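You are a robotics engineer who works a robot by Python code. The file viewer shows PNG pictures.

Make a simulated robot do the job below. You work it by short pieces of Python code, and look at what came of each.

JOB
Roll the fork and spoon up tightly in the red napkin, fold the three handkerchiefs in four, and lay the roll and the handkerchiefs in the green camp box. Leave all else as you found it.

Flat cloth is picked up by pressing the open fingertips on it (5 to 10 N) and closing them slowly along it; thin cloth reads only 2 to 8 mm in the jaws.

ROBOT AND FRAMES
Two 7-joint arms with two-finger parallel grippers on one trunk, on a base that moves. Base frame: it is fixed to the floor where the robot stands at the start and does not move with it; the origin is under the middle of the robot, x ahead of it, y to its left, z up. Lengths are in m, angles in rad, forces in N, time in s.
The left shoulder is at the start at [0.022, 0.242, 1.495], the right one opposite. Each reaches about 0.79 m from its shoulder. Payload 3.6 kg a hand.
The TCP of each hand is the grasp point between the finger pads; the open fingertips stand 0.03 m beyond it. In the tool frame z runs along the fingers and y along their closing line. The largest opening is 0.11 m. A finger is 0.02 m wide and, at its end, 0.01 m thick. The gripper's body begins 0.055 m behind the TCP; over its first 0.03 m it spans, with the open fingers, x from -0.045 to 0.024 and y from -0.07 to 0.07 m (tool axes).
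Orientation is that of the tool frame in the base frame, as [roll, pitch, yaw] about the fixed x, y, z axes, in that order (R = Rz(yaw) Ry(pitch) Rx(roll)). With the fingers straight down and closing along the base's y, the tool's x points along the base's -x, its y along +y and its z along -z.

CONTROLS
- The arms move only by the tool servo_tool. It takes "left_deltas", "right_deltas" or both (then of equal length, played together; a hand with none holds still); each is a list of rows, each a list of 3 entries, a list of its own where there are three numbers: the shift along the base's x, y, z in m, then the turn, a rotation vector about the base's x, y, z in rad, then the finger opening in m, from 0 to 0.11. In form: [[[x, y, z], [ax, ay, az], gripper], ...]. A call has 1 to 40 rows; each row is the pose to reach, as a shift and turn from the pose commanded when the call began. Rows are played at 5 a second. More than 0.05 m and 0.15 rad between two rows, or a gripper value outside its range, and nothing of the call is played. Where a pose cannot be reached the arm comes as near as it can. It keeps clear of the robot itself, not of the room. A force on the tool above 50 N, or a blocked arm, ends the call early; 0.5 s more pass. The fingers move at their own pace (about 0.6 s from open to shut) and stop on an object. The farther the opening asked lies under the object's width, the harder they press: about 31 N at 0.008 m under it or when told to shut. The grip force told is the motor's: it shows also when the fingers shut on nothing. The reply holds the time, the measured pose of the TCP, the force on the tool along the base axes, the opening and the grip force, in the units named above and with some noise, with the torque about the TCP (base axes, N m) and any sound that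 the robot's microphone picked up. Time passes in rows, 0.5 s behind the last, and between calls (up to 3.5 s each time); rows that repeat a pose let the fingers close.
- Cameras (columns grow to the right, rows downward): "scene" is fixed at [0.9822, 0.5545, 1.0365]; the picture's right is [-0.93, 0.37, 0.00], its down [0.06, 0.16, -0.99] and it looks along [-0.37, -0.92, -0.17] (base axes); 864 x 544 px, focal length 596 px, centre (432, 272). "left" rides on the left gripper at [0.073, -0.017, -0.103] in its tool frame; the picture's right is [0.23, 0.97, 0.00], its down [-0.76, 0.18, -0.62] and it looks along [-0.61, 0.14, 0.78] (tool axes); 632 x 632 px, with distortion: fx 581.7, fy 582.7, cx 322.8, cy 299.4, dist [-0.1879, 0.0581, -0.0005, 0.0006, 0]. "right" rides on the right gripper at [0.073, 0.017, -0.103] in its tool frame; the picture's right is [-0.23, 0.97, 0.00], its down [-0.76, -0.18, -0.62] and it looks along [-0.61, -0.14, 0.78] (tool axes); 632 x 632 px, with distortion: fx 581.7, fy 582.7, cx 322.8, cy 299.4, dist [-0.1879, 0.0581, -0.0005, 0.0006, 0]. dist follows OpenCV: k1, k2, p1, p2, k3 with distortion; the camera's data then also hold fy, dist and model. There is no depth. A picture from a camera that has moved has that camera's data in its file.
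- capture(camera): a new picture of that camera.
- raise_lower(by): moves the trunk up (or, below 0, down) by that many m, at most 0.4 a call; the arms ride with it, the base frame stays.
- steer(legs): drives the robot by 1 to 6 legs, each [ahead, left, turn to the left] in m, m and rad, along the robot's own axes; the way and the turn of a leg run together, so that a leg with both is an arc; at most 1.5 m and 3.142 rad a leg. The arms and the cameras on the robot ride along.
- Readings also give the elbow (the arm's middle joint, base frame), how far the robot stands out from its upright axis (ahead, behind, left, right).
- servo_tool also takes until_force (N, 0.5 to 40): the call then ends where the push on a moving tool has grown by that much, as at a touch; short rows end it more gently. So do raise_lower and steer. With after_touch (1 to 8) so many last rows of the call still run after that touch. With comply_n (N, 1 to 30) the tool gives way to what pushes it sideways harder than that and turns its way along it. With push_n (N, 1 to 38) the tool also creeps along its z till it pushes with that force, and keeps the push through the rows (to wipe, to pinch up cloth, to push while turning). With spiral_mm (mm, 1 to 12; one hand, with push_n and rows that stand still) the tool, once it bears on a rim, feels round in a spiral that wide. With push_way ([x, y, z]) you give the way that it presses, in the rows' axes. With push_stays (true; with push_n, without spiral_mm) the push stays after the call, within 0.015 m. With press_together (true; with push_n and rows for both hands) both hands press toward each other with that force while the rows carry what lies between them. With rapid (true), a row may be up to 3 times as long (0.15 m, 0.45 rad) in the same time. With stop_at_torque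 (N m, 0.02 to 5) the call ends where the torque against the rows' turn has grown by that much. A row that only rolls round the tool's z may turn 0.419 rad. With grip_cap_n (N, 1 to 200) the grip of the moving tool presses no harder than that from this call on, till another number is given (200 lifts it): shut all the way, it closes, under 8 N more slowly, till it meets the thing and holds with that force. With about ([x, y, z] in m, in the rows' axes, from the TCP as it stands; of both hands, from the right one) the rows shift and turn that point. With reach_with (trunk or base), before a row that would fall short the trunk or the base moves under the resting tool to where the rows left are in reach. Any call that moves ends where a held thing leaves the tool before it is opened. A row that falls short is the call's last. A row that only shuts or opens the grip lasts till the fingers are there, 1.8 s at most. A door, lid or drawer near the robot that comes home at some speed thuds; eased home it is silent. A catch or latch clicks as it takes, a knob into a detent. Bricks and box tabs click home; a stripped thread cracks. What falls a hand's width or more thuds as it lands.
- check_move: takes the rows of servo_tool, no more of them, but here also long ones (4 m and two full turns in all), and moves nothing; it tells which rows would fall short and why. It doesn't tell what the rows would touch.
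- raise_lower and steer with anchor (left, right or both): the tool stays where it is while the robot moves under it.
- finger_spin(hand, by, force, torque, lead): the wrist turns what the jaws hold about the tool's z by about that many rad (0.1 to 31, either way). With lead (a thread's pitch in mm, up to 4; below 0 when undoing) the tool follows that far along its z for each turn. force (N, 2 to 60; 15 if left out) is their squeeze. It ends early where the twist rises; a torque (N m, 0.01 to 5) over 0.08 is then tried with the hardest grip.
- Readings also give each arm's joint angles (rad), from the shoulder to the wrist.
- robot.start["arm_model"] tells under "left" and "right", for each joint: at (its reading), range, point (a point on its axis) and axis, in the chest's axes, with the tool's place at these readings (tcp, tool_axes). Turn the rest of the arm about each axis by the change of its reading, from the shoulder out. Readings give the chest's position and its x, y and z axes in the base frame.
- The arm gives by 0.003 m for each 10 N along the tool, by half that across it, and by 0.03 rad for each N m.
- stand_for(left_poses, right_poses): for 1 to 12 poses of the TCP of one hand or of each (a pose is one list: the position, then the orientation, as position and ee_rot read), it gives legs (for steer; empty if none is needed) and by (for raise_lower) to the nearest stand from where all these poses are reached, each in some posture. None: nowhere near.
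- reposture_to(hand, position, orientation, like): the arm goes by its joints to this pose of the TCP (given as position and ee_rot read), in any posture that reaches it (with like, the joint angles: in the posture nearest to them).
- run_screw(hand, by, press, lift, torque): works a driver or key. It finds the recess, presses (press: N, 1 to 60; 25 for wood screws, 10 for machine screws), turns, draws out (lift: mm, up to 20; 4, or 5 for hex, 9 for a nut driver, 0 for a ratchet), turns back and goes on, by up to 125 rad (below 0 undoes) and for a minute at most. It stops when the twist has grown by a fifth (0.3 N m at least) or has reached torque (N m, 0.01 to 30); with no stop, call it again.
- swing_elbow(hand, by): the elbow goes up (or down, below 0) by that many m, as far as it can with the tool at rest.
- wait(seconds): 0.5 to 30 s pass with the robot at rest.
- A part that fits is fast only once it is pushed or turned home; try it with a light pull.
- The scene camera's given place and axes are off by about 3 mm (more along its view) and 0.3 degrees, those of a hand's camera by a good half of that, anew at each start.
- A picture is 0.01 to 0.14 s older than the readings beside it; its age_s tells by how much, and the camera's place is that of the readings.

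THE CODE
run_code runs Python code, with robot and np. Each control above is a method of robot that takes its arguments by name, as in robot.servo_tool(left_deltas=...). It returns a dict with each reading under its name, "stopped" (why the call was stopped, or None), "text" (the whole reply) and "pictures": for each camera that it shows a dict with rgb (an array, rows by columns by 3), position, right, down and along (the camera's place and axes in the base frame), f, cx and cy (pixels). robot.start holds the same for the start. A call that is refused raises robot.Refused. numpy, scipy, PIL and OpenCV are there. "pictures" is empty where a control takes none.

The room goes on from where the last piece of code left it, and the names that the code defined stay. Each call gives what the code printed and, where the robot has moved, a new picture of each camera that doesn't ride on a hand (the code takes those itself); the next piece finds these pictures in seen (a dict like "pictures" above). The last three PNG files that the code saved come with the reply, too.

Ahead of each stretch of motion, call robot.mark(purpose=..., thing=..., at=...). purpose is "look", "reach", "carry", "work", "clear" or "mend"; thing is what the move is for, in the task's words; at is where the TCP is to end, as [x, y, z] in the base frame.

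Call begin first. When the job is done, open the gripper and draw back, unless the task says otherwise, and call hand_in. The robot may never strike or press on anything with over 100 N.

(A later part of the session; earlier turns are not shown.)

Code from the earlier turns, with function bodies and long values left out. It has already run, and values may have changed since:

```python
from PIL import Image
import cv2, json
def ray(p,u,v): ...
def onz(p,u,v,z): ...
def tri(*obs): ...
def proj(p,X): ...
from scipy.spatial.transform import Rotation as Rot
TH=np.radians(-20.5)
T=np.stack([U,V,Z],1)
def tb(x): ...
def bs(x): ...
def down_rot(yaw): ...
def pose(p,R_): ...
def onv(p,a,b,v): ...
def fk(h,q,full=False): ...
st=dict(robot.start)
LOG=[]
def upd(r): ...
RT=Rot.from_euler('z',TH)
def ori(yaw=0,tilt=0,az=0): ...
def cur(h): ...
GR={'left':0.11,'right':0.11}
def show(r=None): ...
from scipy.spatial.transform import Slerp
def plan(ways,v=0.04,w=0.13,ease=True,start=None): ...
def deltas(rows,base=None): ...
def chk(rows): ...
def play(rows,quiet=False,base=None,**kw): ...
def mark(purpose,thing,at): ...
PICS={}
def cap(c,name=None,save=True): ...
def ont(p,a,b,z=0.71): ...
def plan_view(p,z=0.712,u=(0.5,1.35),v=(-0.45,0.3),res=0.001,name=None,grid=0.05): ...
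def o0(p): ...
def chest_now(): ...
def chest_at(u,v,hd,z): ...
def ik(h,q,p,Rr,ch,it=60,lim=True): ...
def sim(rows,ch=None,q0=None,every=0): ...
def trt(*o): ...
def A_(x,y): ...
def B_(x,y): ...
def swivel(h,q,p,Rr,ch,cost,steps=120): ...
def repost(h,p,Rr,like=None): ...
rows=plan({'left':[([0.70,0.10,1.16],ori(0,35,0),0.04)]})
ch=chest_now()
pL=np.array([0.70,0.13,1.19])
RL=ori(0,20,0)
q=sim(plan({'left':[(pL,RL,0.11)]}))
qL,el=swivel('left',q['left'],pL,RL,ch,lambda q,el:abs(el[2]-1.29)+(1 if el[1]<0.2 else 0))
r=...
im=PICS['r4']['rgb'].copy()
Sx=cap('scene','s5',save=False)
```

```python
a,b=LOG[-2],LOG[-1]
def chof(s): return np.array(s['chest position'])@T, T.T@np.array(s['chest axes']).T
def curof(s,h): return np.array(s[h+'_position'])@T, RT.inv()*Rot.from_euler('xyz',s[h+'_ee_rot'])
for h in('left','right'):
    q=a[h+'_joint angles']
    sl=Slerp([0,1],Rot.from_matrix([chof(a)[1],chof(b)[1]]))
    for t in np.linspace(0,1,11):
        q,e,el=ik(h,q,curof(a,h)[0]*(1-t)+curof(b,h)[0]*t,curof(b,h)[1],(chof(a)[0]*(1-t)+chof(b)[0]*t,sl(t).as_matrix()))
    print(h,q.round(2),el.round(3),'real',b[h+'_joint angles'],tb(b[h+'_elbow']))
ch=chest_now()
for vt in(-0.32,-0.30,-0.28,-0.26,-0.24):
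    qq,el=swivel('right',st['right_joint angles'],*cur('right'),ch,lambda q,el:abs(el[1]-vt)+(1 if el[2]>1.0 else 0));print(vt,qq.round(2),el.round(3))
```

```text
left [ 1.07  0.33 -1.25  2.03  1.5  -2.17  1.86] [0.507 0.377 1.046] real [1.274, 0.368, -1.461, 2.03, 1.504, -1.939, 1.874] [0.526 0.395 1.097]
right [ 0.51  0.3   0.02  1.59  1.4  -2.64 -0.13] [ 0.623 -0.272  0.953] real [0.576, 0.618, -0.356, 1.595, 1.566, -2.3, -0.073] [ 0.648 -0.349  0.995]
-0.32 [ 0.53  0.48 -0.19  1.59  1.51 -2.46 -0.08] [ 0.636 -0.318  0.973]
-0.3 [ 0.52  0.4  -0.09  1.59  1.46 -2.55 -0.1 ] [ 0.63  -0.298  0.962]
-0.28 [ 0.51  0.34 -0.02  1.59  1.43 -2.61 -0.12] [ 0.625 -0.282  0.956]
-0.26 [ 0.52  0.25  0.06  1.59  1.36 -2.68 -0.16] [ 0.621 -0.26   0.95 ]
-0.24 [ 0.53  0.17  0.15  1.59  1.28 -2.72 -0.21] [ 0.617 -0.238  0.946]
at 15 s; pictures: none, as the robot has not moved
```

```python
def show(r=None):
    if r is not None:
        skip=('t:','left_','right_','trunk travel','robot x','stands out','chest ','stops so far')
        for ln in r['text'].split('\n'):
            if ln and not ln.startswith(skip): print('  >>',ln)
    for h in('left','right'):
        p,Rr=cur(h);M=Rr.as_matrix()
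        print(h[0],p.round(4),'z',M[:,2].round(2),'x',M[:,0].round(2),'w',st[h+'_width'],'g',st[h+'_grasp_force'],'F',tb(st[h+'_contact_force']).round(1),'elb',tb(st[h+'_elbow']),'q',np.round(st[h+'_joint angles'],2))
    x,y,hd=st['robot x, y, heading'];print('t',st['t'],'base',tb([x,y,0])[:2],round(np.degrees(hd-TH),1),'chest',tb(st['chest position']),'cx',tb(st['chest axes'][0]))
mark('mend','right elbow off the wall',cur('right')[0])
r=upd(robot.swing_elbow(hand='right',by=-0.04));show(r)
R4=PICS['r4'];R3=PICS['r3']
print('neck',trt((R4,333,160),(R3,326,17),A_(725,280)),'tip',trt((R4,361,272),(R3,343,86),A_(1018,297)))
for q_ in [(294,0),(314,78),(331,150)]: print(ont(R4,*q_,0.719))
print('tines',trt((R4,196,184),(R3,255,29),A_(706,530)),trt((R4,154,193),(R3,233,35),A_(703,596)))
print('fork neck',ont(R4,113,2,0.719),ont(R4,146,78,0.712))
print('napkin edge',ont(R4,411,0,0.71),ont(R4,456,364,0.71))
```

```text
>> the right forearm leant on something, up to 4 N
l [0.7006 0.1301 0.9431] z [ 0.33 -0.   -0.94] x [-0.94 -0.   -0.33] w 0.11 g 0.0 F [ 0.1 -0.1  0.2] elb [0.525 0.396 1.097] q [ 1.27  0.37 -1.46  2.03  1.51 -1.94  1.88]
r [ 0.8846 -0.1894  0.8547] z [-0.  0. -1.] x [ 0. -1. -0.] w 0.11 g 0.1 F [ 0.  -0.1  0. ] elb [ 0.627 -0.287  0.957] q [ 0.52  0.35 -0.04  1.6   1.44 -2.6  -0.11]
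t 15.5 base [ 0.317 -0.027] 20.0 chest [ 0.358 -0.013  1.218] cx [ 0.933  0.338 -0.121]
neck (array([ 0.8895, -0.1559,  0.7212]), [0.0015, 0.002, 0.0025]) tip (array([ 0.8883, -0.0929,  0.7201]), [0.0017, 0.002, 0.0034])
[ 0.8895 -0.2233  0.719 ]
[ 0.8892 -0.1912  0.719 ]
[ 0.8894 -0.1581  0.719 ]
tines (array([ 0.9509, -0.1611,  0.7266]), [0.0013, 0.0016, 0.0017]) (array([ 0.9705, -0.1617,  0.727 ]), [0.0012, 0.0019, 0.0027])
fork neck [ 0.9586 -0.2412  0.719 ] [ 0.9596 -0.207   0.712 ]
napkin edge [ 0.8445 -0.2116  0.71  ] [ 0.8461 -0.0034  0.71  ]
at 15 s; pictures: scene
```

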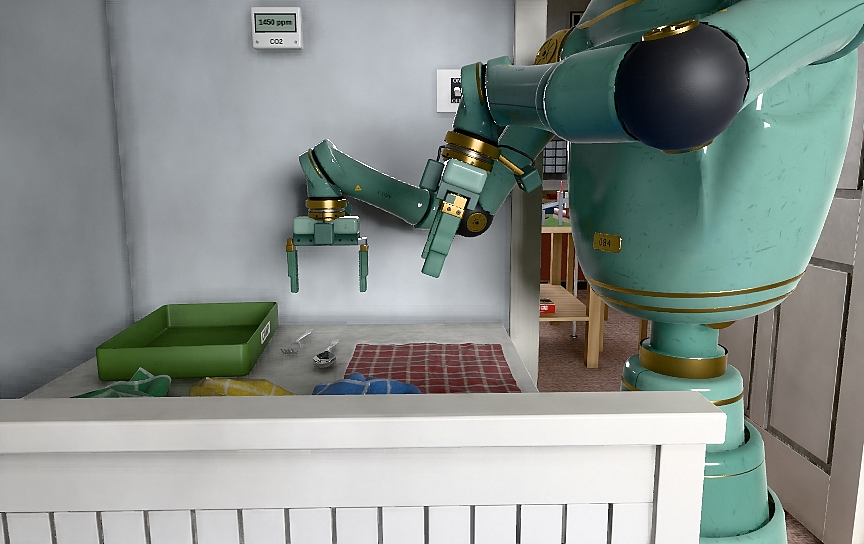

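```python
mark('reach','spoon',[0.889,-0.186,0.74])
rows=plan({'right':[([0.889,-0.186,0.78],ori(90),0.034),([0.889,-0.186,0.750],None,0.03,2)]})
_=sim(rows)
r=play(rows)
def touch(h,dz=0.02,F=3,quiet=False):
    p,Rr=cur(h);rows={h:[(p-[0,0,dz*k/4],Rr,GR[h]) for k in range(1,5)]}
    return play(rows,until_force=F,quiet=quiet)
r=touch('right',0.02,2.5)
cap('right','r5')
```

```text
right q [ 0.48  0.34 -0.13  1.3   1.02 -2.   -0.53] maxerr 0.0000 elbow end [ 0.616 -0.283  0.95 ] v range -0.283 -0.282 zmin 0.95
  >> right joints allow a turn about the tool's z of: [4.538, -2.618]
l [0.7009 0.13   0.9431] z [ 0.33 -0.   -0.94] x [-0.94 -0.   -0.33] w 0.11 g 0.1 F [ 0.3 -0.1  0.4] elb [0.525 0.396 1.097] q [ 1.27  0.37 -1.46  2.03  1.5  -1.94  1.88]
r [ 0.8896 -0.1863  0.7495] z [-0. -0. -1.] x [ 0. -1. -0.] w 0.0291 g 0.0 F [0.  0.  0.3] elb [ 0.618 -0.287  0.952] q [ 0.49  0.35 -0.16  1.3   1.04 -1.99 -0.52]
t 17.0 base [ 0.317 -0.027] 20.0 chest [ 0.359 -0.013  1.218] cx [ 0.933  0.338 -0.121]
  >> right joints allow a turn about the tool's z of: [4.887, -2.618]
  >> stopped in row 4 (right hand): the force on the tool changed by as much as was asked; the commanded pose now lies on the row's line, as far along as the tool got
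l [0.7006 0.13   0.9432] z [ 0.33 -0.   -0.94] x [-0.94 -0.   -0.33] w 0.11 g 0.0 F [0.1 0.1 0.2] elb [0.525 0.396 1.097] q [ 1.27  0.37 -1.46  2.03  1.5  -1.94  1.88]
r [ 0.89   -0.1858  0.7388] z [-0. -0. -1.] x [ 0. -1. -0.] w 0.0291 g 0.0 F [0.4 0.1 1.8] elb [ 0.619 -0.285  0.952] q [ 0.49  0.35 -0.17  1.25  1.02 -1.93 -0.55]
t 18.4 base [ 0.317 -0.027] 20.0 chest [ 0.358 -0.013  1.218] cx [ 0.933  0.338 -0.121]
at 18 s; pictures: scene, r5.png
```

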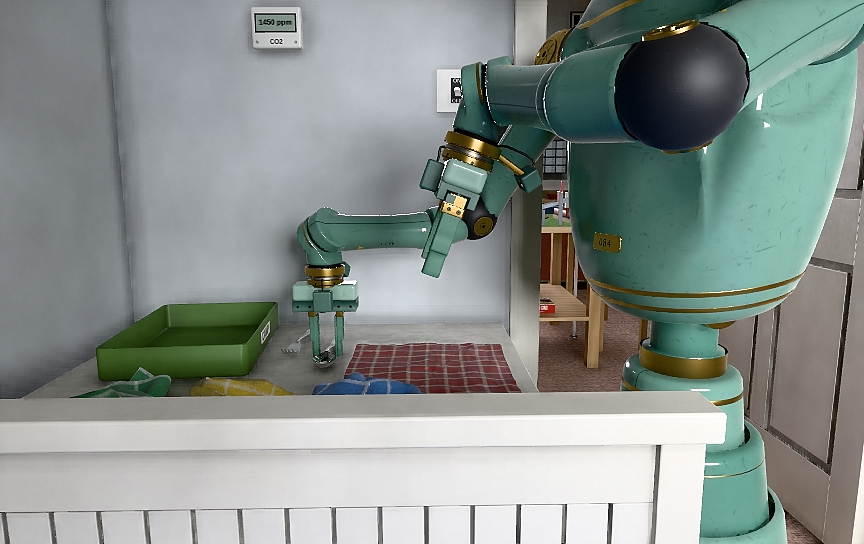

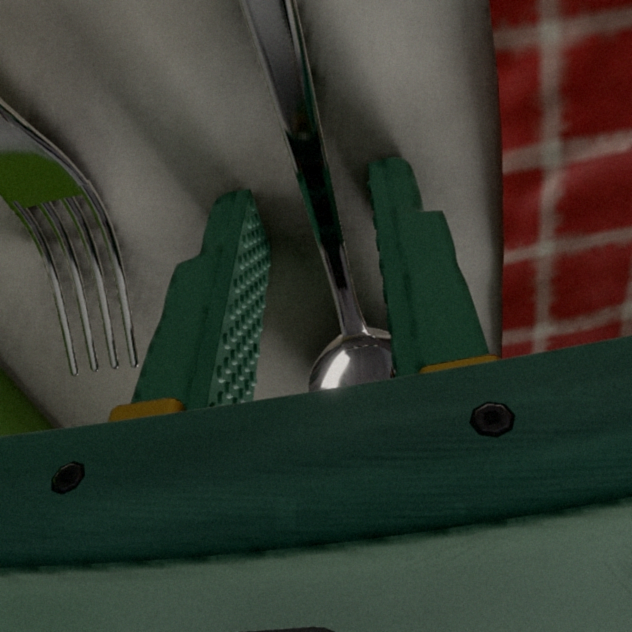

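```python
p,Rr=cur('right');pg=np.array([0.8895,-0.186,0.742])
r=play({'right':[(pg,Rr,0.028),(pg,Rr,0.0),(pg,Rr,0.0)]},grip_cap_n=15)
if st['right_width']>0.003:
    mark('carry','spoon',[0.757,-0.098,0.747])
    rows=plan({'right':[([0.885,-0.182,0.765],None,0,2),([0.77,-0.105,0.765],None,0),([0.757,-0.098,0.7465],None,0,2)]},v=0.03)
    _=sim(rows)
    r=play(rows)
cap('right','r5')
```

```text
>> right joints allow a turn about the tool's z of: [4.887, -2.618]
l [0.7005 0.13   0.9432] z [ 0.33 -0.   -0.94] x [-0.94 -0.   -0.33] w 0.11 g 0.0 F [ 0.  -0.1  0.3] elb [0.525 0.396 1.097] q [ 1.27  0.37 -1.46  2.03  1.5  -1.94  1.88]
r [ 0.8887 -0.1864  0.7422] z [ 0. -0. -1.] x [ 0. -1.  0.] w 0.0063 g 26.0 F [-0.6 -0.1  2.1] elb [ 0.618 -0.287  0.951] q [ 0.48  0.36 -0.17  1.28  1.02 -1.95 -0.54]
t 20.0 base [ 0.317 -0.027] 20.0 chest [ 0.358 -0.013  1.218] cx [ 0.933  0.338 -0.121]
right q [ 0.19  0.2  -0.27  1.75  0.98 -2.19 -0.15] maxerr 0.0002 elbow end [ 0.524 -0.268  0.912] v range -0.287 -0.265 zmin 0.912
  >> right joints allow a turn about the tool's z of: [1.047, -3.142]
l [0.7008 0.1299 0.9431] z [ 0.33 -0.   -0.94] x [-0.94 -0.   -0.33] w 0.11 g 0.1 F [ 0.2 -0.   0.4] elb [0.525 0.396 1.097] q [ 1.27  0.37 -1.46  2.03  1.5  -1.94  1.88]
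r [ 0.7568 -0.0975  0.7462] z [ 0. -0. -1.] x [ 0. -1.  0.] w 0.0065 g 25.6 F [ 0.  -0.1 -0.1] elb [ 0.525 -0.27   0.912] q [ 0.19  0.21 -0.28  1.75  0.99 -2.19 -0.14]
t 22.2 base [ 0.317 -0.027] 20.0 chest [ 0.358 -0.013  1.218] cx [ 0.933  0.338 -0.121]
at 22 s; pictures: scene, r5.png
```

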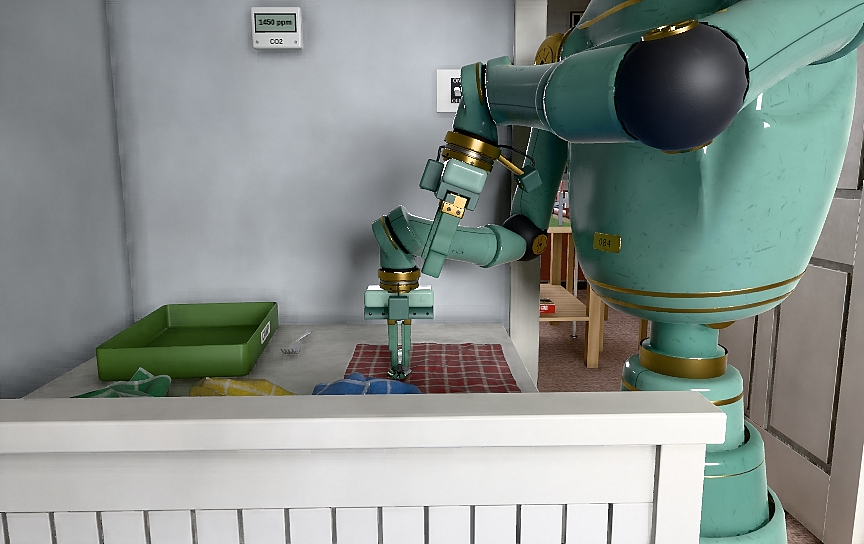

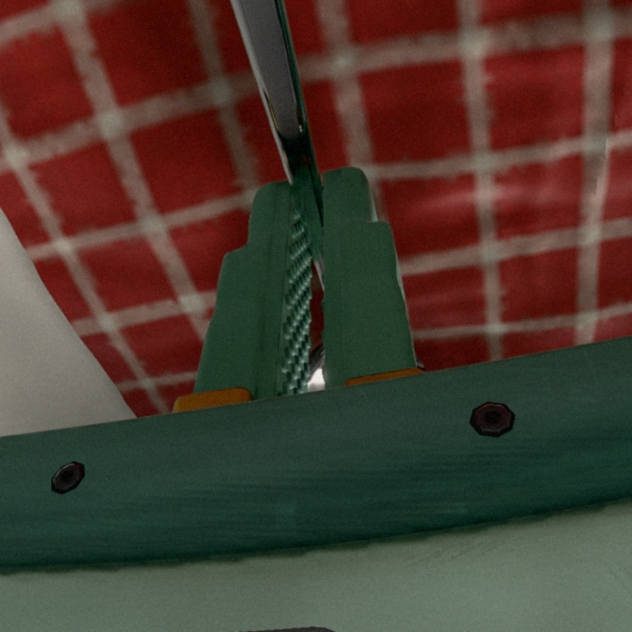

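```python
mark('reach','fork',[0.956,-0.258,0.742])
p,Rr=cur('right')
rows=plan({'right':[(p,None,0.02,1),(p+[0,0,0.002],None,0.024,1),(p+[0.012,-0.008,0.035],None,0.026,2),([0.945,-0.25,0.778],ori(87),0.028),([0.956,-0.258,0.756],None,0.028,2)]})
_=sim(rows);chk(rows)
r=play(rows)
p=cap('right','r5')
```

```text
right q [ 0.71  0.44 -0.13  0.9   1.01 -1.8  -0.78] maxerr 0.0000 elbow end [ 0.673 -0.294  0.996] v range -0.301 -0.262 zmin 0.912
13 rows: every row is in reach
  >> right joints allow a turn about the tool's z of: [4.538, -2.269]
l [0.7009 0.13   0.9431] z [ 0.33 -0.   -0.94] x [-0.94 -0.   -0.33] w 0.11 g 0.1 F [0.1 0.1 0.4] elb [0.525 0.396 1.097] q [ 1.27  0.37 -1.46  2.03  1.5  -1.94  1.88]
r [ 0.9565 -0.2587  0.7564] z [-0. -0. -1.] x [-0.05 -1.    0.  ] w 0.0274 g 0.1 F [ 0.1 -0.1  0.4] elb [ 0.674 -0.295  0.996] q [ 0.71  0.45 -0.14  0.89  1.01 -1.8  -0.78]
t 25.5 base [ 0.317 -0.027] 20.0 chest [ 0.359 -0.013  1.218] cx [ 0.933  0.338 -0.121]
at 26 s; pictures: scene, r5.png
```

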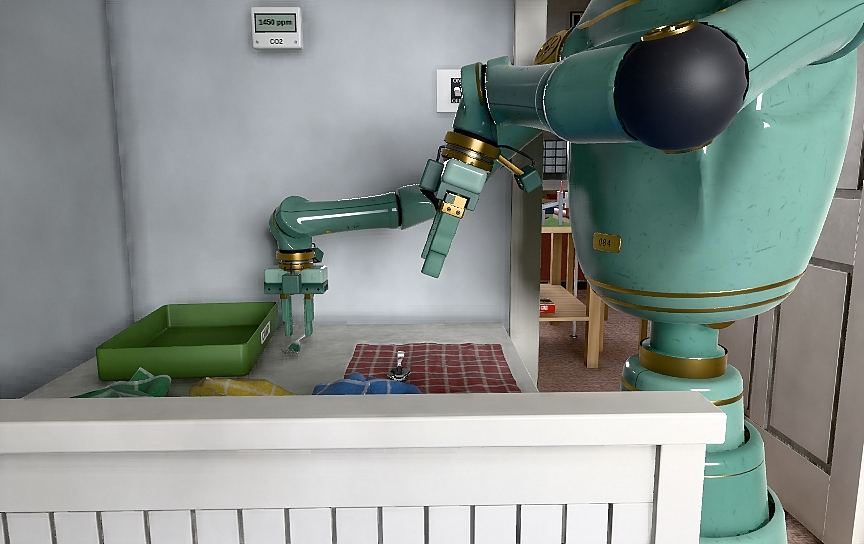

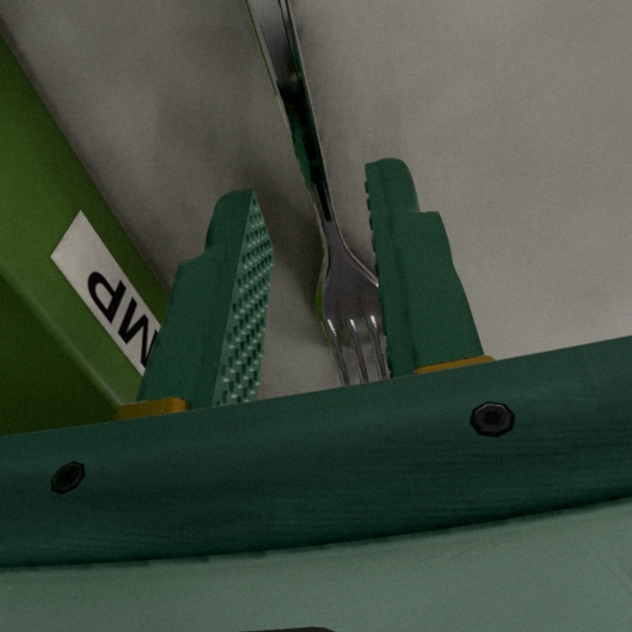

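```python
pg=np.array([0.9555,-0.259,0.7435])
rows=plan({'right':[(pg,ori(87),0.026,2),(pg,None,0.0),(pg,None,0.0)]})
r=play(rows,grip_cap_n=15)
rows=plan({'right':[([0.948,-0.254,0.775],ori(90),0,2),([0.865,-0.17,0.785],ori(170),0),([0.778,-0.112,0.778],ori(258),0),([0.770,-0.108,0.760],ori(266),0,2)]},w=0.145)
_=sim(rows,every=3);chk(rows)
```

```text
>> right joints allow a turn about the tool's z of: [4.538, -2.269]
l [0.7008 0.1299 0.9431] z [ 0.33 -0.   -0.94] x [-0.94 -0.   -0.33] w 0.11 g 0.1 F [ 0.2 -0.   0.4] elb [0.525 0.396 1.097] q [ 1.27  0.37 -1.46  2.03  1.5  -1.94  1.88]
r [ 0.9549 -0.2586  0.7434] z [ 0.  0. -1.] x [-0.05 -1.   -0.  ] w 0.0066 g 14.9 F [ 0.4 -0.6  1.4] elb [ 0.673 -0.294  0.996] q [ 0.71  0.44 -0.15  0.85  0.99 -1.74 -0.82]
t 28.0 base [ 0.317 -0.027] 20.0 chest [ 0.358 -0.013  1.218] cx [ 0.933  0.338 -0.121]
    0 [ 0.68  0.45 -0.13  0.96  1.04 -1.85 -0.77] 0.0 [ 0.668 -0.299  0.992]
    3 [ 0.62  0.47 -0.15  1.13  1.13 -1.97 -0.93] 0.0 [ 0.655 -0.309  0.983]
    6 [ 0.55  0.48 -0.21  1.3   1.21 -2.03 -1.19] 0.0 [ 0.639 -0.316  0.974]
    9 [ 0.49  0.49 -0.29  1.44  1.26 -2.08 -1.44] 0.0 [ 0.627 -0.321  0.966]
    12 [ 0.46  0.51 -0.37  1.55  1.3  -2.09 -1.74] 0.0 [ 0.618 -0.327  0.963]
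    15 [ 0.43  0.53 -0.44  1.64  1.32 -2.1  -2.04] 0.0 [ 0.611 -0.333  0.961]
    18 [ 0.41  0.54 -0.52  1.72  1.33 -2.09 -2.36] 0.0 [ 0.607 -0.338  0.961]
    21 [ 0.4   0.56 -0.6   1.78  1.32 -2.07 -2.7 ] 0.0002 [ 0.604 -0.342  0.961]
    24 [ 0.39  0.55 -0.65  1.76  1.26 -1.99 -2.99] 0.0 [ 0.599 -0.341  0.958]
right q [ 0.39  0.55 -0.65  1.76  1.26 -1.99 -2.99] maxerr 0.0002 elbow end [ 0.599 -0.341  0.958] v range -0.344 -0.299 zmin 0.958
25 rows: every row is in reach
at 28 s; pictures: scene
```

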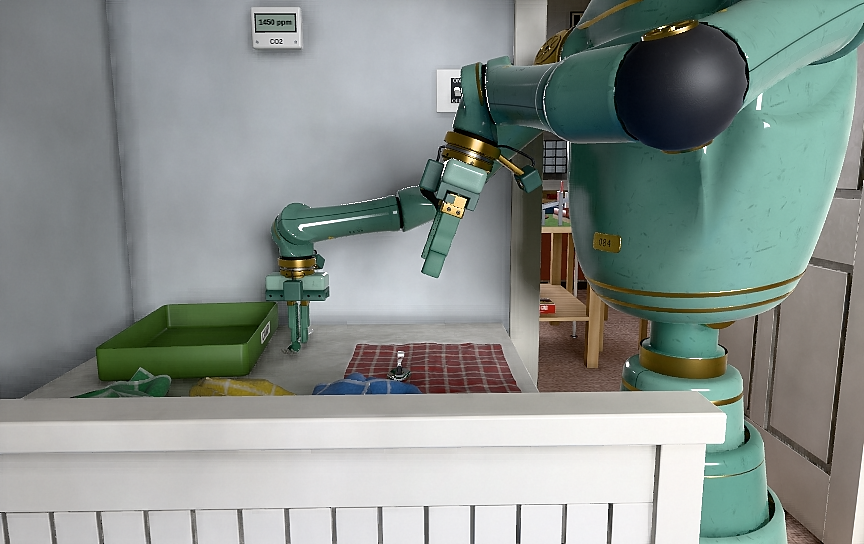

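```python
rows=plan({'right':[([0.948,-0.254,0.778],ori(84),0,2),([0.865,-0.18,0.785],ori(5),0),([0.778,-0.114,0.778],ori(-82),0),([0.770,-0.108,0.760],ori(-90),0,2)]},w=0.145)
_=sim(rows,every=3);chk(rows)
```

```text
0 [ 0.68  0.45 -0.12  0.97  1.04 -1.86 -0.71] 0.0 [ 0.668 -0.299  0.992]
    3 [ 0.61  0.41 -0.04  1.14  1.05 -2.02 -0.31] 0.0 [ 0.651 -0.295  0.977]
    6 [ 0.53  0.31  0.05  1.3   1.02 -2.15  0.19] 0.0 [ 0.627 -0.277  0.956]
    9 [ 0.46  0.18  0.13  1.44  0.95 -2.27  0.65] 0.0 [ 0.6   -0.246  0.937]
    12 [ 0.41  0.03  0.22  1.55  0.83 -2.33  1.04] 0.0 [ 0.574 -0.209  0.926]
    15 [ 0.37 -0.12  0.29  1.65  0.68 -2.35  1.38] 0.0 [ 0.546 -0.17   0.922]
    18 [ 0.33 -0.27  0.34  1.73  0.52 -2.31  1.7 ] 0.0 [ 0.519 -0.134  0.925]
    21 [ 0.3  -0.39  0.38  1.78  0.36 -2.24  2.  ] 0.0 [ 0.497 -0.103  0.934]
    24 [ 0.25 -0.4   0.35  1.76  0.32 -2.14  2.26] 0.0002 [ 0.481 -0.106  0.931]
right q [ 0.25 -0.4   0.35  1.76  0.32 -2.14  2.26] maxerr 0.0002 elbow end [ 0.481 -0.106  0.931] v range -0.301 -0.103 zmin 0.922
25 rows: every row is in reach
at 28 s; pictures: scene
```

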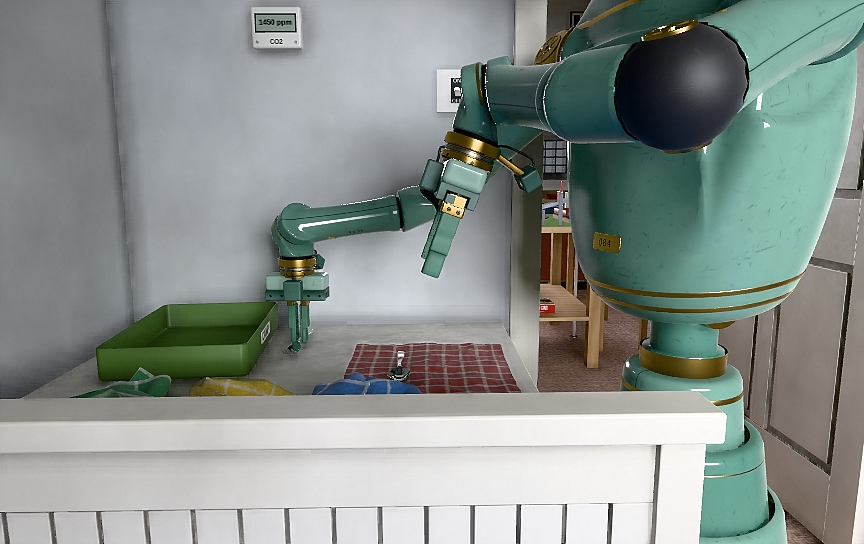

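```python
mark('carry','fork',[0.770,-0.108,0.76])
rows=plan({'right':[([0.940,-0.25,0.79],ori(84),0,2),([0.86,-0.18,0.80],ori(5),0),([0.778,-0.114,0.782],ori(-82),0),([0.770,-0.108,0.764],ori(-89),0,2)]},w=0.145)
r=play(rows)
p=cap('right','r5')
Sx=cap('scene','s5',save=False)
Image.fromarray(Sx['rgb']).crop((340,300,470,400)).resize((1040,800),Image.LANCZOS).save('a.png')
```

```text
>> right joints allow a turn about the tool's z of: [0.349, -6.283]
l [0.7008 0.1299 0.9431] z [ 0.33 -0.   -0.94] x [-0.94 -0.   -0.33] w 0.11 g 0.2 F [0.2 0.2 0.2] elb [0.525 0.396 1.097] q [ 1.27  0.37 -1.46  2.03  1.5  -1.94  1.88]
r [ 0.7704 -0.1077  0.7634] z [ 0. -0. -1.] x [-0.02  1.   -0.  ] w 0.0066 g 14.4 F [ 0.1 -0.2 -0.1] elb [ 0.516 -0.238  0.908] q [ 0.2   0.09 -0.12  1.77  0.95 -2.31  2.89]
t 34.1 base [ 0.317 -0.027] 20.0 chest [ 0.358 -0.013  1.218] cx [ 0.933  0.338 -0.121]
at 34 s; pictures: scene, r5.png, a.png
```

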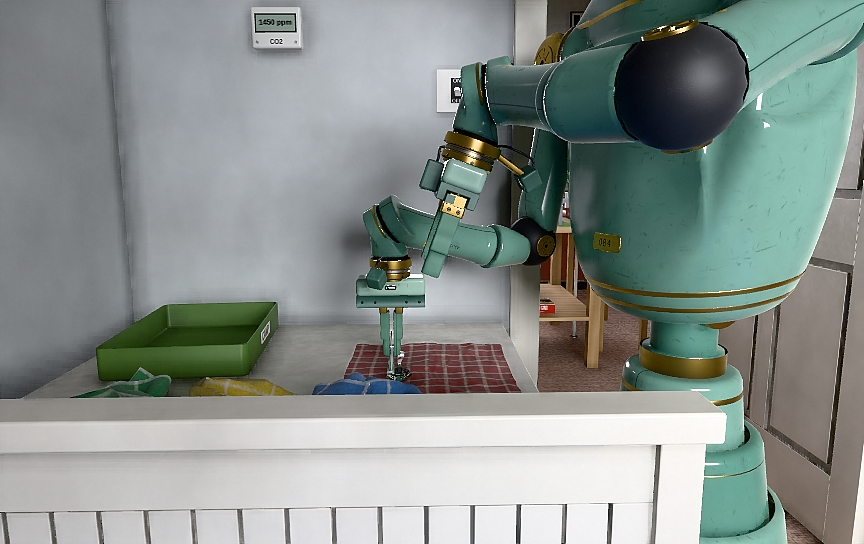

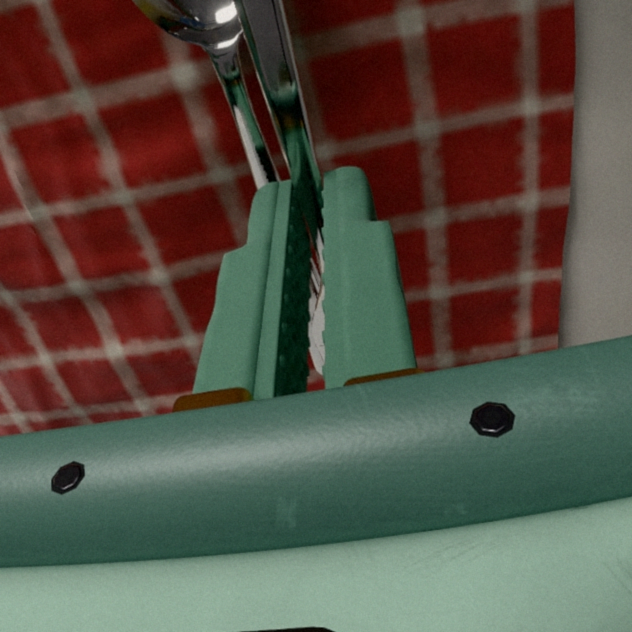

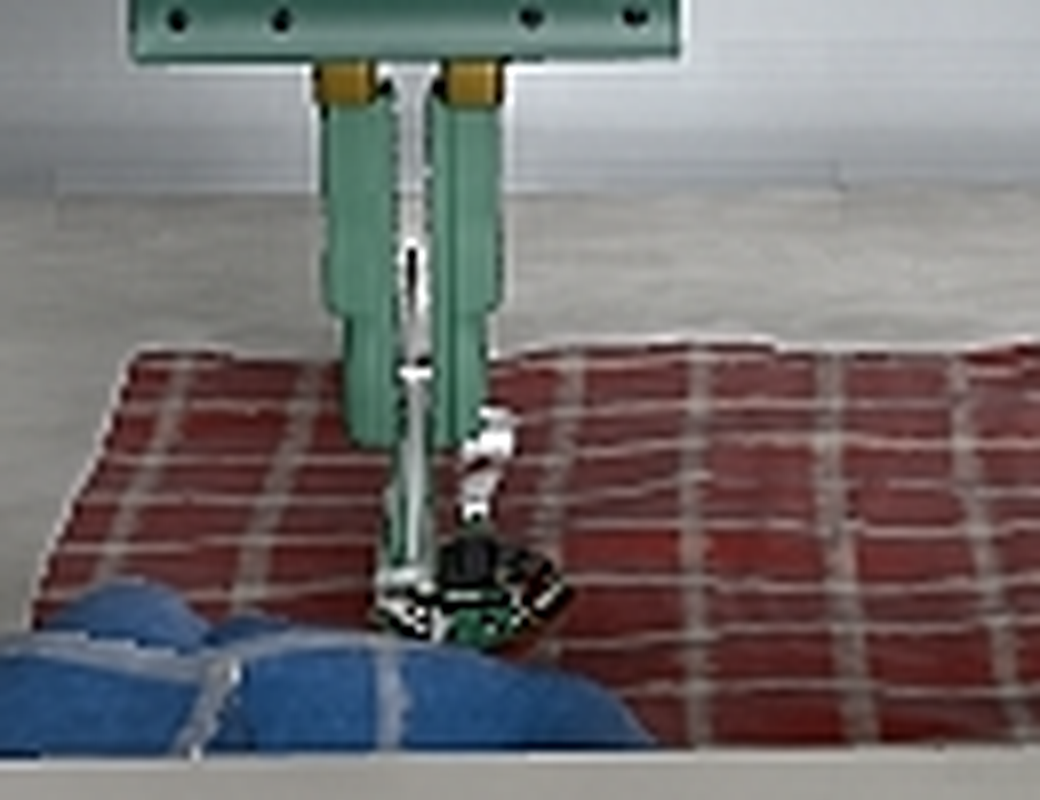

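```python
p,Rr=cur('right');pz=np.array([0.7695,-0.108,0.757])
rows=plan({'right':[(pz,None,0.0,2),(pz,None,0.012,1),(pz,None,0.02,1),(pz+[0,0,0.004],None,0.026,1),(pz+[0.01,0.005,0.06],ori(-80),0.03,2)]})
r=play(rows)
p=cap('right','r5')
Sx=cap('scene','s5',save=False)
Image.fromarray(Sx['rgb']).crop((340,300,470,400)).resize((1040,800),Image.LANCZOS).save('a.png')
def chest_for(u,v,hd,z):
    pit=np.radians(np.interp(z,[0.88,1.218,1.456,1.5],[19,6.95,0.68,0.37]));f=0.36*np.sin(pit);a=np.radians(hd)
    return np.array([u+f*np.cos(a),v+f*np.sin(a),z]),(Rot.from_euler('z',a)*Rot.from_euler('y',pit)).as_matrix()
rows=plan({'right':[([0.84,-0.03,0.85],ori(105),0.03)],'left':[([0.807,0.098,0.85],ori(-75),0.03)]},w=0.145)
q=sim(rows,every=6);chk(rows)
ch2=chest_for(0.317,-0.027,5,1.18)
for h,pp,rr in [('right',[0.822,-0.165,0.80],ori(90)),('left',[0.822,-0.035,0.80],ori(-90))]: print(ik(h,q[h],pp,rr,ch2))
```

```text
>> right joints allow a turn about the tool's z of: [0.0, -6.109]
l [0.7007 0.1297 0.9432] z [ 0.33 -0.   -0.94] x [-0.94 -0.   -0.33] w 0.11 g 0.1 F [ 0.1 -0.1  0.4] elb [0.525 0.396 1.097] q [ 1.27  0.37 -1.46  2.03  1.5  -1.94  1.87]
r [ 0.7795 -0.1035  0.8175] z [ 0.    0.01 -1.  ] x [-0.17  0.99  0.01] w 0.0298 g 0.0 F [-0.  -0.4  0. ] elb [ 0.513 -0.174  0.914] q [ 0.26 -0.12  0.06  1.87  0.97 -2.66  2.75]
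t 36.0 base [ 0.317 -0.027] 20.0 chest [ 0.358 -0.013  1.219] cx [ 0.934  0.338 -0.12 ]
    0 [ 0.28 -0.16  0.09  1.86  0.92 -2.64  2.85] 0.0 [ 0.515 -0.163  0.917]
    6 [ 0.45 -0.4   0.44  1.8   0.23 -2.34  3.  ] 0.0801 [ 0.534 -0.089  0.949]
    12 [ 0.92 -0.4   1.03  2.1  -0.62 -1.98  3.  ] 0.3684 [ 0.634 -0.065  1.019]
    18 [ 1.95 -0.4   2.57  1.66 -1.63 -0.76  3.  ] 0.1942 [ 0.695 -0.034  1.267]
right q [ 1.94 -0.4   2.57  1.62 -1.63 -0.78  3.  ] maxerr 0.4528 elbow end [ 0.696 -0.034  1.264] v range -0.163 -0.034 zmin 0.917
    0 [ 1.26  0.36 -1.46  2.    1.5  -1.91  1.78] 0.0 [0.526 0.393 1.094]
    6 [ 1.23  0.29 -1.43  1.78  1.53 -1.82  1.24] 0.0 [0.534 0.373 1.084]
    12 [ 1.22  0.18 -1.42  1.52  1.58 -1.79  0.73] 0.0 [0.549 0.341 1.079]
    18 [ 1.22  0.02 -1.41  1.19  1.62 -1.79  0.22] 0.0 [0.566 0.295 1.078]
left q [ 1.22 -0.08 -1.4   0.99  1.62 -1.78 -0.05] maxerr 0.0000 elbow end [0.573 0.264 1.081] v range 0.264 0.393 zmin 1.078
22 rows: right hand would fall short: row 2, 3, 4, 5, 6, 7, 8, 9, 10, 11, 12, 13, 14, 15, 16, 17, 18, 19, 20, 21, 22 (row 2: the arm would meet the robot's body; short by 0.002 m and 0.052 rad; another posture of the arm reaches the last pose; with reach_with the robot looks for a place from which the rows are in reach)
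(array([ 1.94336442, -0.40143   ,  2.56563   ,  1.63375393, -1.62151898,
       -0.75991352,  3.00197   ]), np.float64(0.3126666918976863), array([ 0.69021044, -0.12894684,  1.21980925]))
(array([ 1.21886317, -0.08504125, -1.41197918,  1.0040256 ,  1.59523451,
       -1.76696497, -0.0344399 ]), np.float64(0.00016124282967464217), array([0.64420576, 0.18921158, 1.03441225]))
at 36 s; pictures: scene, r5.png, a.png
```

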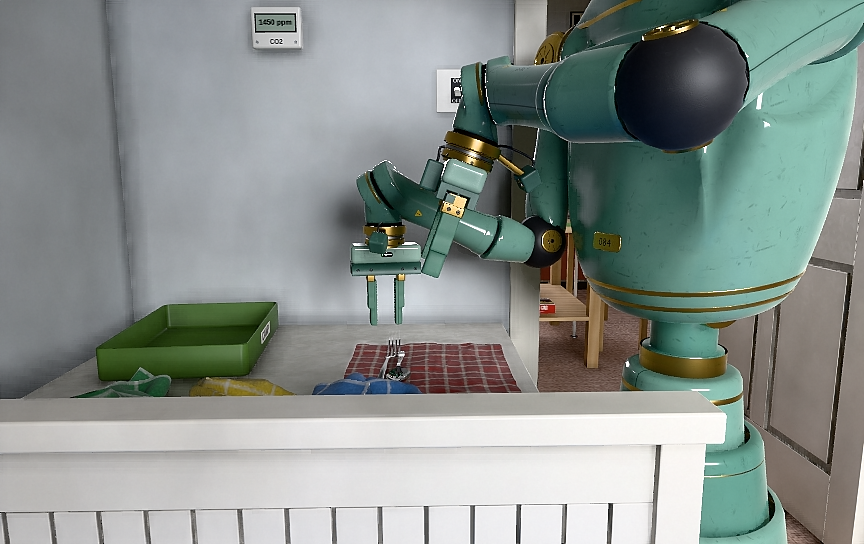

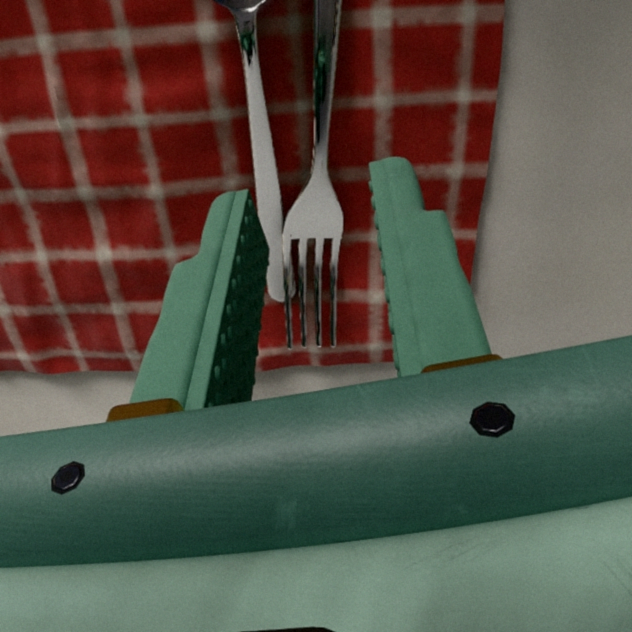

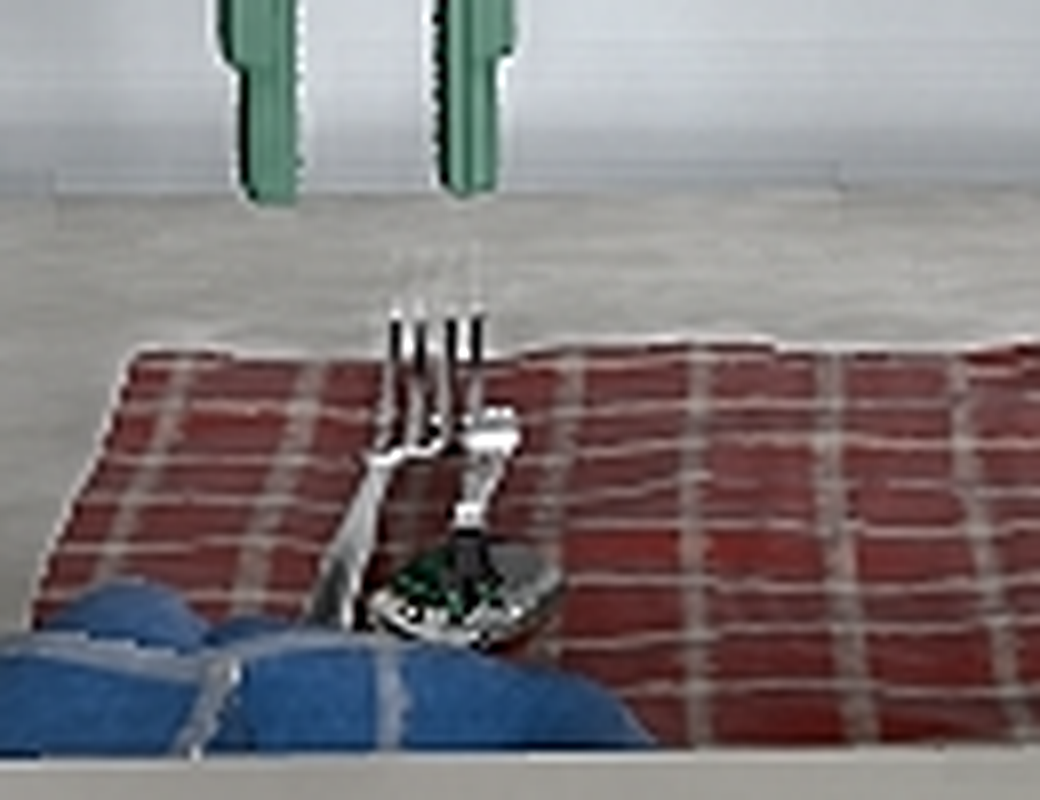

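```python
show()
R5=PICS['r5']
print('fork',[ont(R5,*a) for a in [(327,0,0.717),(320,170,0.72),(313,235,0.713),(311,347,0.727)]],'spoon',[ont(R5,*a) for a in [(245,10,0.723),(281,298,0.713)]])
print('edge',[ont(R5,*a,0.711) for a in [(504,0),(492,160),(471,280),(0,374),(250,372),(390,362)]])
rows=plan({'right':[([0.82,-0.07,0.84],ori(12),0.03),([0.84,-0.03,0.85],ori(105),0.03)],'left':[([0.75,0.14,0.90],ori(-37,10,0),0.07),([0.807,0.098,0.85],ori(-75),0.03)]},w=0.145)
q=sim(rows,every=4);chk(rows)
ch2=chest_for(0.317,-0.027,5,1.18)
for h,pp,rr in [('right',[0.822,-0.165,0.80],ori(90)),('left',[0.822,-0.035,0.80],ori(-90))]: print(ik(h,q[h],pp,rr,ch2))
```

```text
l [0.7007 0.1297 0.9432] z [ 0.33 -0.   -0.94] x [-0.94 -0.   -0.33] w 0.11 g 0.1 F [ 0.1 -0.1  0.4] elb [0.525 0.396 1.097] q [ 1.27  0.37 -1.46  2.03  1.5  -1.94  1.87]
r [ 0.7795 -0.1035  0.8175] z [ 0.    0.01 -1.  ] x [-0.17  0.99  0.01] w 0.0298 g 0.0 F [-0.  -0.4  0. ] elb [ 0.513 -0.174  0.914] q [ 0.26 -0.12  0.06  1.87  0.97 -2.66  2.75]
t 36.0 base [ 0.317 -0.027] 20.0 chest [ 0.358 -0.013  1.219] cx [ 0.934  0.338 -0.12 ]
fork [array([ 0.7845, -0.0657,  0.717 ]), array([ 0.7788, -0.126 ,  0.72  ]), array([ 0.7739, -0.1589,  0.713 ]), array([ 0.7698, -0.2092,  0.727 ])] spoon [array([ 0.7581, -0.066 ,  0.723 ]), array([ 0.7572, -0.1913,  0.713 ])]
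edge [array([ 0.8451, -0.0684,  0.711 ]), array([ 0.8464, -0.1289,  0.711 ]), array([ 0.8434, -0.1874,  0.711 ]), array([ 0.5969, -0.2366,  0.711 ]), array([ 0.7362, -0.2396,  0.711 ]), array([ 0.8074, -0.2365,  0.711 ])]
    0 [ 0.28 -0.1   0.04  1.86  1.02 -2.68  2.67] 0.0 [ 0.521 -0.179  0.915]
    4 [ 0.34  0.01 -0.06  1.8   1.2  -2.73  2.32] 0.0 [ 0.551 -0.201  0.919]
    8 [ 0.42  0.12 -0.19  1.75  1.34 -2.7   1.92] 0.0 [ 0.58  -0.222  0.928]
    12 [ 0.49  0.19 -0.29  1.7   1.4  -2.64  1.44] 0.0 [ 0.604 -0.234  0.939]
    16 [ 0.55  0.22 -0.37  1.65  1.42 -2.58  0.92] 0.0 [ 0.622 -0.236  0.95 ]
    20 [ 0.61  0.24 -0.44  1.6   1.43 -2.53  0.39] 0.0002 [ 0.637 -0.234  0.959]
right q [ 0.65  0.24 -0.49  1.57  1.44 -2.49 -0.01] maxerr 0.0002 elbow end [ 0.646 -0.231  0.965] v range -0.236 -0.179 zmin 0.915
    0 [ 1.27  0.37 -1.46  2.    1.51 -1.92  1.79] 0.0 [0.525 0.396 1.096]
    4 [ 1.25  0.36 -1.44  1.89  1.53 -1.87  1.46] 0.0002 [0.526 0.392 1.092]
    8 [ 1.25  0.31 -1.43  1.76  1.56 -1.85  1.16] 0.0002 [0.532 0.38  1.089]
    12 [ 1.24  0.25 -1.43  1.62  1.58 -1.83  0.85] 0.0 [0.54  0.364 1.085]
    16 [ 1.23  0.17 -1.42  1.44  1.61 -1.81  0.53] 0.0 [0.55  0.34  1.081]
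    20 [ 1.22  0.04 -1.41  1.21  1.62 -1.8   0.21] 0.0 [0.564 0.302 1.079]
left q [ 1.22 -0.08 -1.4   0.99  1.62 -1.78 -0.05] maxerr 0.0002 elbow end [0.573 0.264 1.081] v range 0.264 0.396 zmin 1.079
24 rows: right hand would fall short: row 24 (row 24: the arm would meet the robot's body; short by 0.002 m and 2.793 rad; another posture of the arm reaches the last pose; with reach_with the robot looks for a place from which the rows are in reach)
(array([ 0.63662718,  0.24810523, -0.48226639,  1.58401436,  1.39904887,
       -2.45342192, -0.03450258]), np.float64(0.0001938680386399098), array([ 0.58136904, -0.30995593,  0.920126  ]))
(array([ 1.21670888, -0.08538959, -1.4079964 ,  1.00402633,  1.59252998,
       -1.76971359, -0.03437459]), np.float64(0.00016098333153369217), array([0.6439453 , 0.18909935, 1.03393287]))
at 36 s; pictures: scene
```

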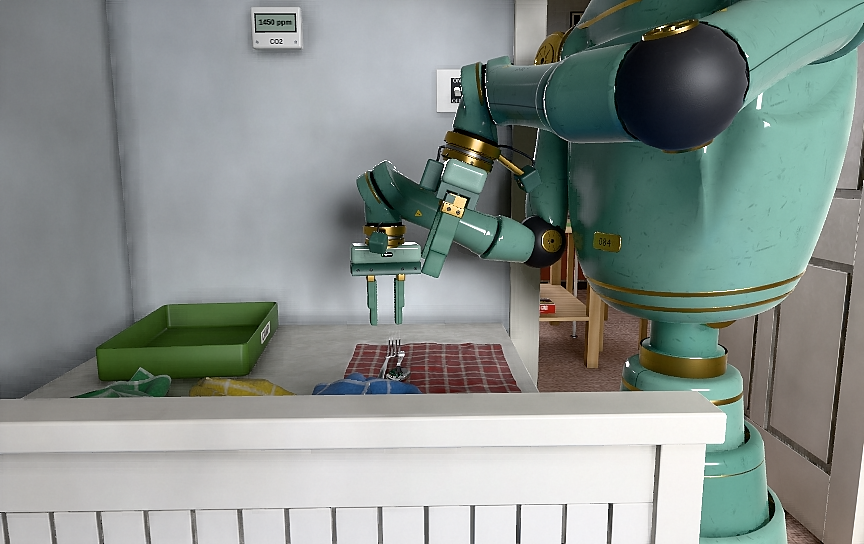

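```python
def deltas(rows,base=None):
    kw={}
    for h,R_ in rows.items():
        p0,R0=(base or {}).get(h) or cur(h);out=[];prev=np.zeros(3)
        for p,r_,g in R_:
            w=(r_*R0.inv()).as_rotvec();n=np.linalg.norm(w)
            if n>1e-6:
                alt=w-2*np.pi*w/n
                if np.linalg.norm(alt-prev)<np.linalg.norm(w-prev): w=alt
            prev=w;out.append([bs(p-p0).tolist(),bs(w).tolist(),float(np.clip(g,0,0.11))])
        kw[h+'_deltas']=out
    return kw
txt=robot.check_move(**deltas(rows))['text'];print(txt)
if 'every row' in txt:
    mark('reach','red napkin',[0.822,-0.165,0.80])
    r=play(rows)
    cap('left','l6');cap('right','r6')
```

```text
every row is in reach
  >> left joints allow a turn about the tool's z of: [2.967, -2.967]
  >> right joints allow a turn about the tool's z of: [3.491, -2.967]
l [0.8072 0.0984 0.8499] z [-0.  0. -1.] x [-0.26  0.97  0.  ] w 0.0299 g 0.1 F [-0.1 -0.   0.4] elb [0.574 0.265 1.081] q [ 1.22 -0.08 -1.4   0.99  1.63 -1.79 -0.04]
r [ 0.8399 -0.0296  0.8495] z [-0. -0. -1.] x [ 0.26 -0.96  0.  ] w 0.0298 g 0.1 F [-0.1 -0.3  0.3] elb [ 0.655 -0.242  0.972] q [ 0.68  0.29 -0.56  1.57  1.47 -2.43  0.01]
t 41.3 base [ 0.317 -0.027] 20.0 chest [ 0.358 -0.013  1.218] cx [ 0.933  0.338 -0.121]
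at 41 s; pictures: scene, l6.png, r6.png
```

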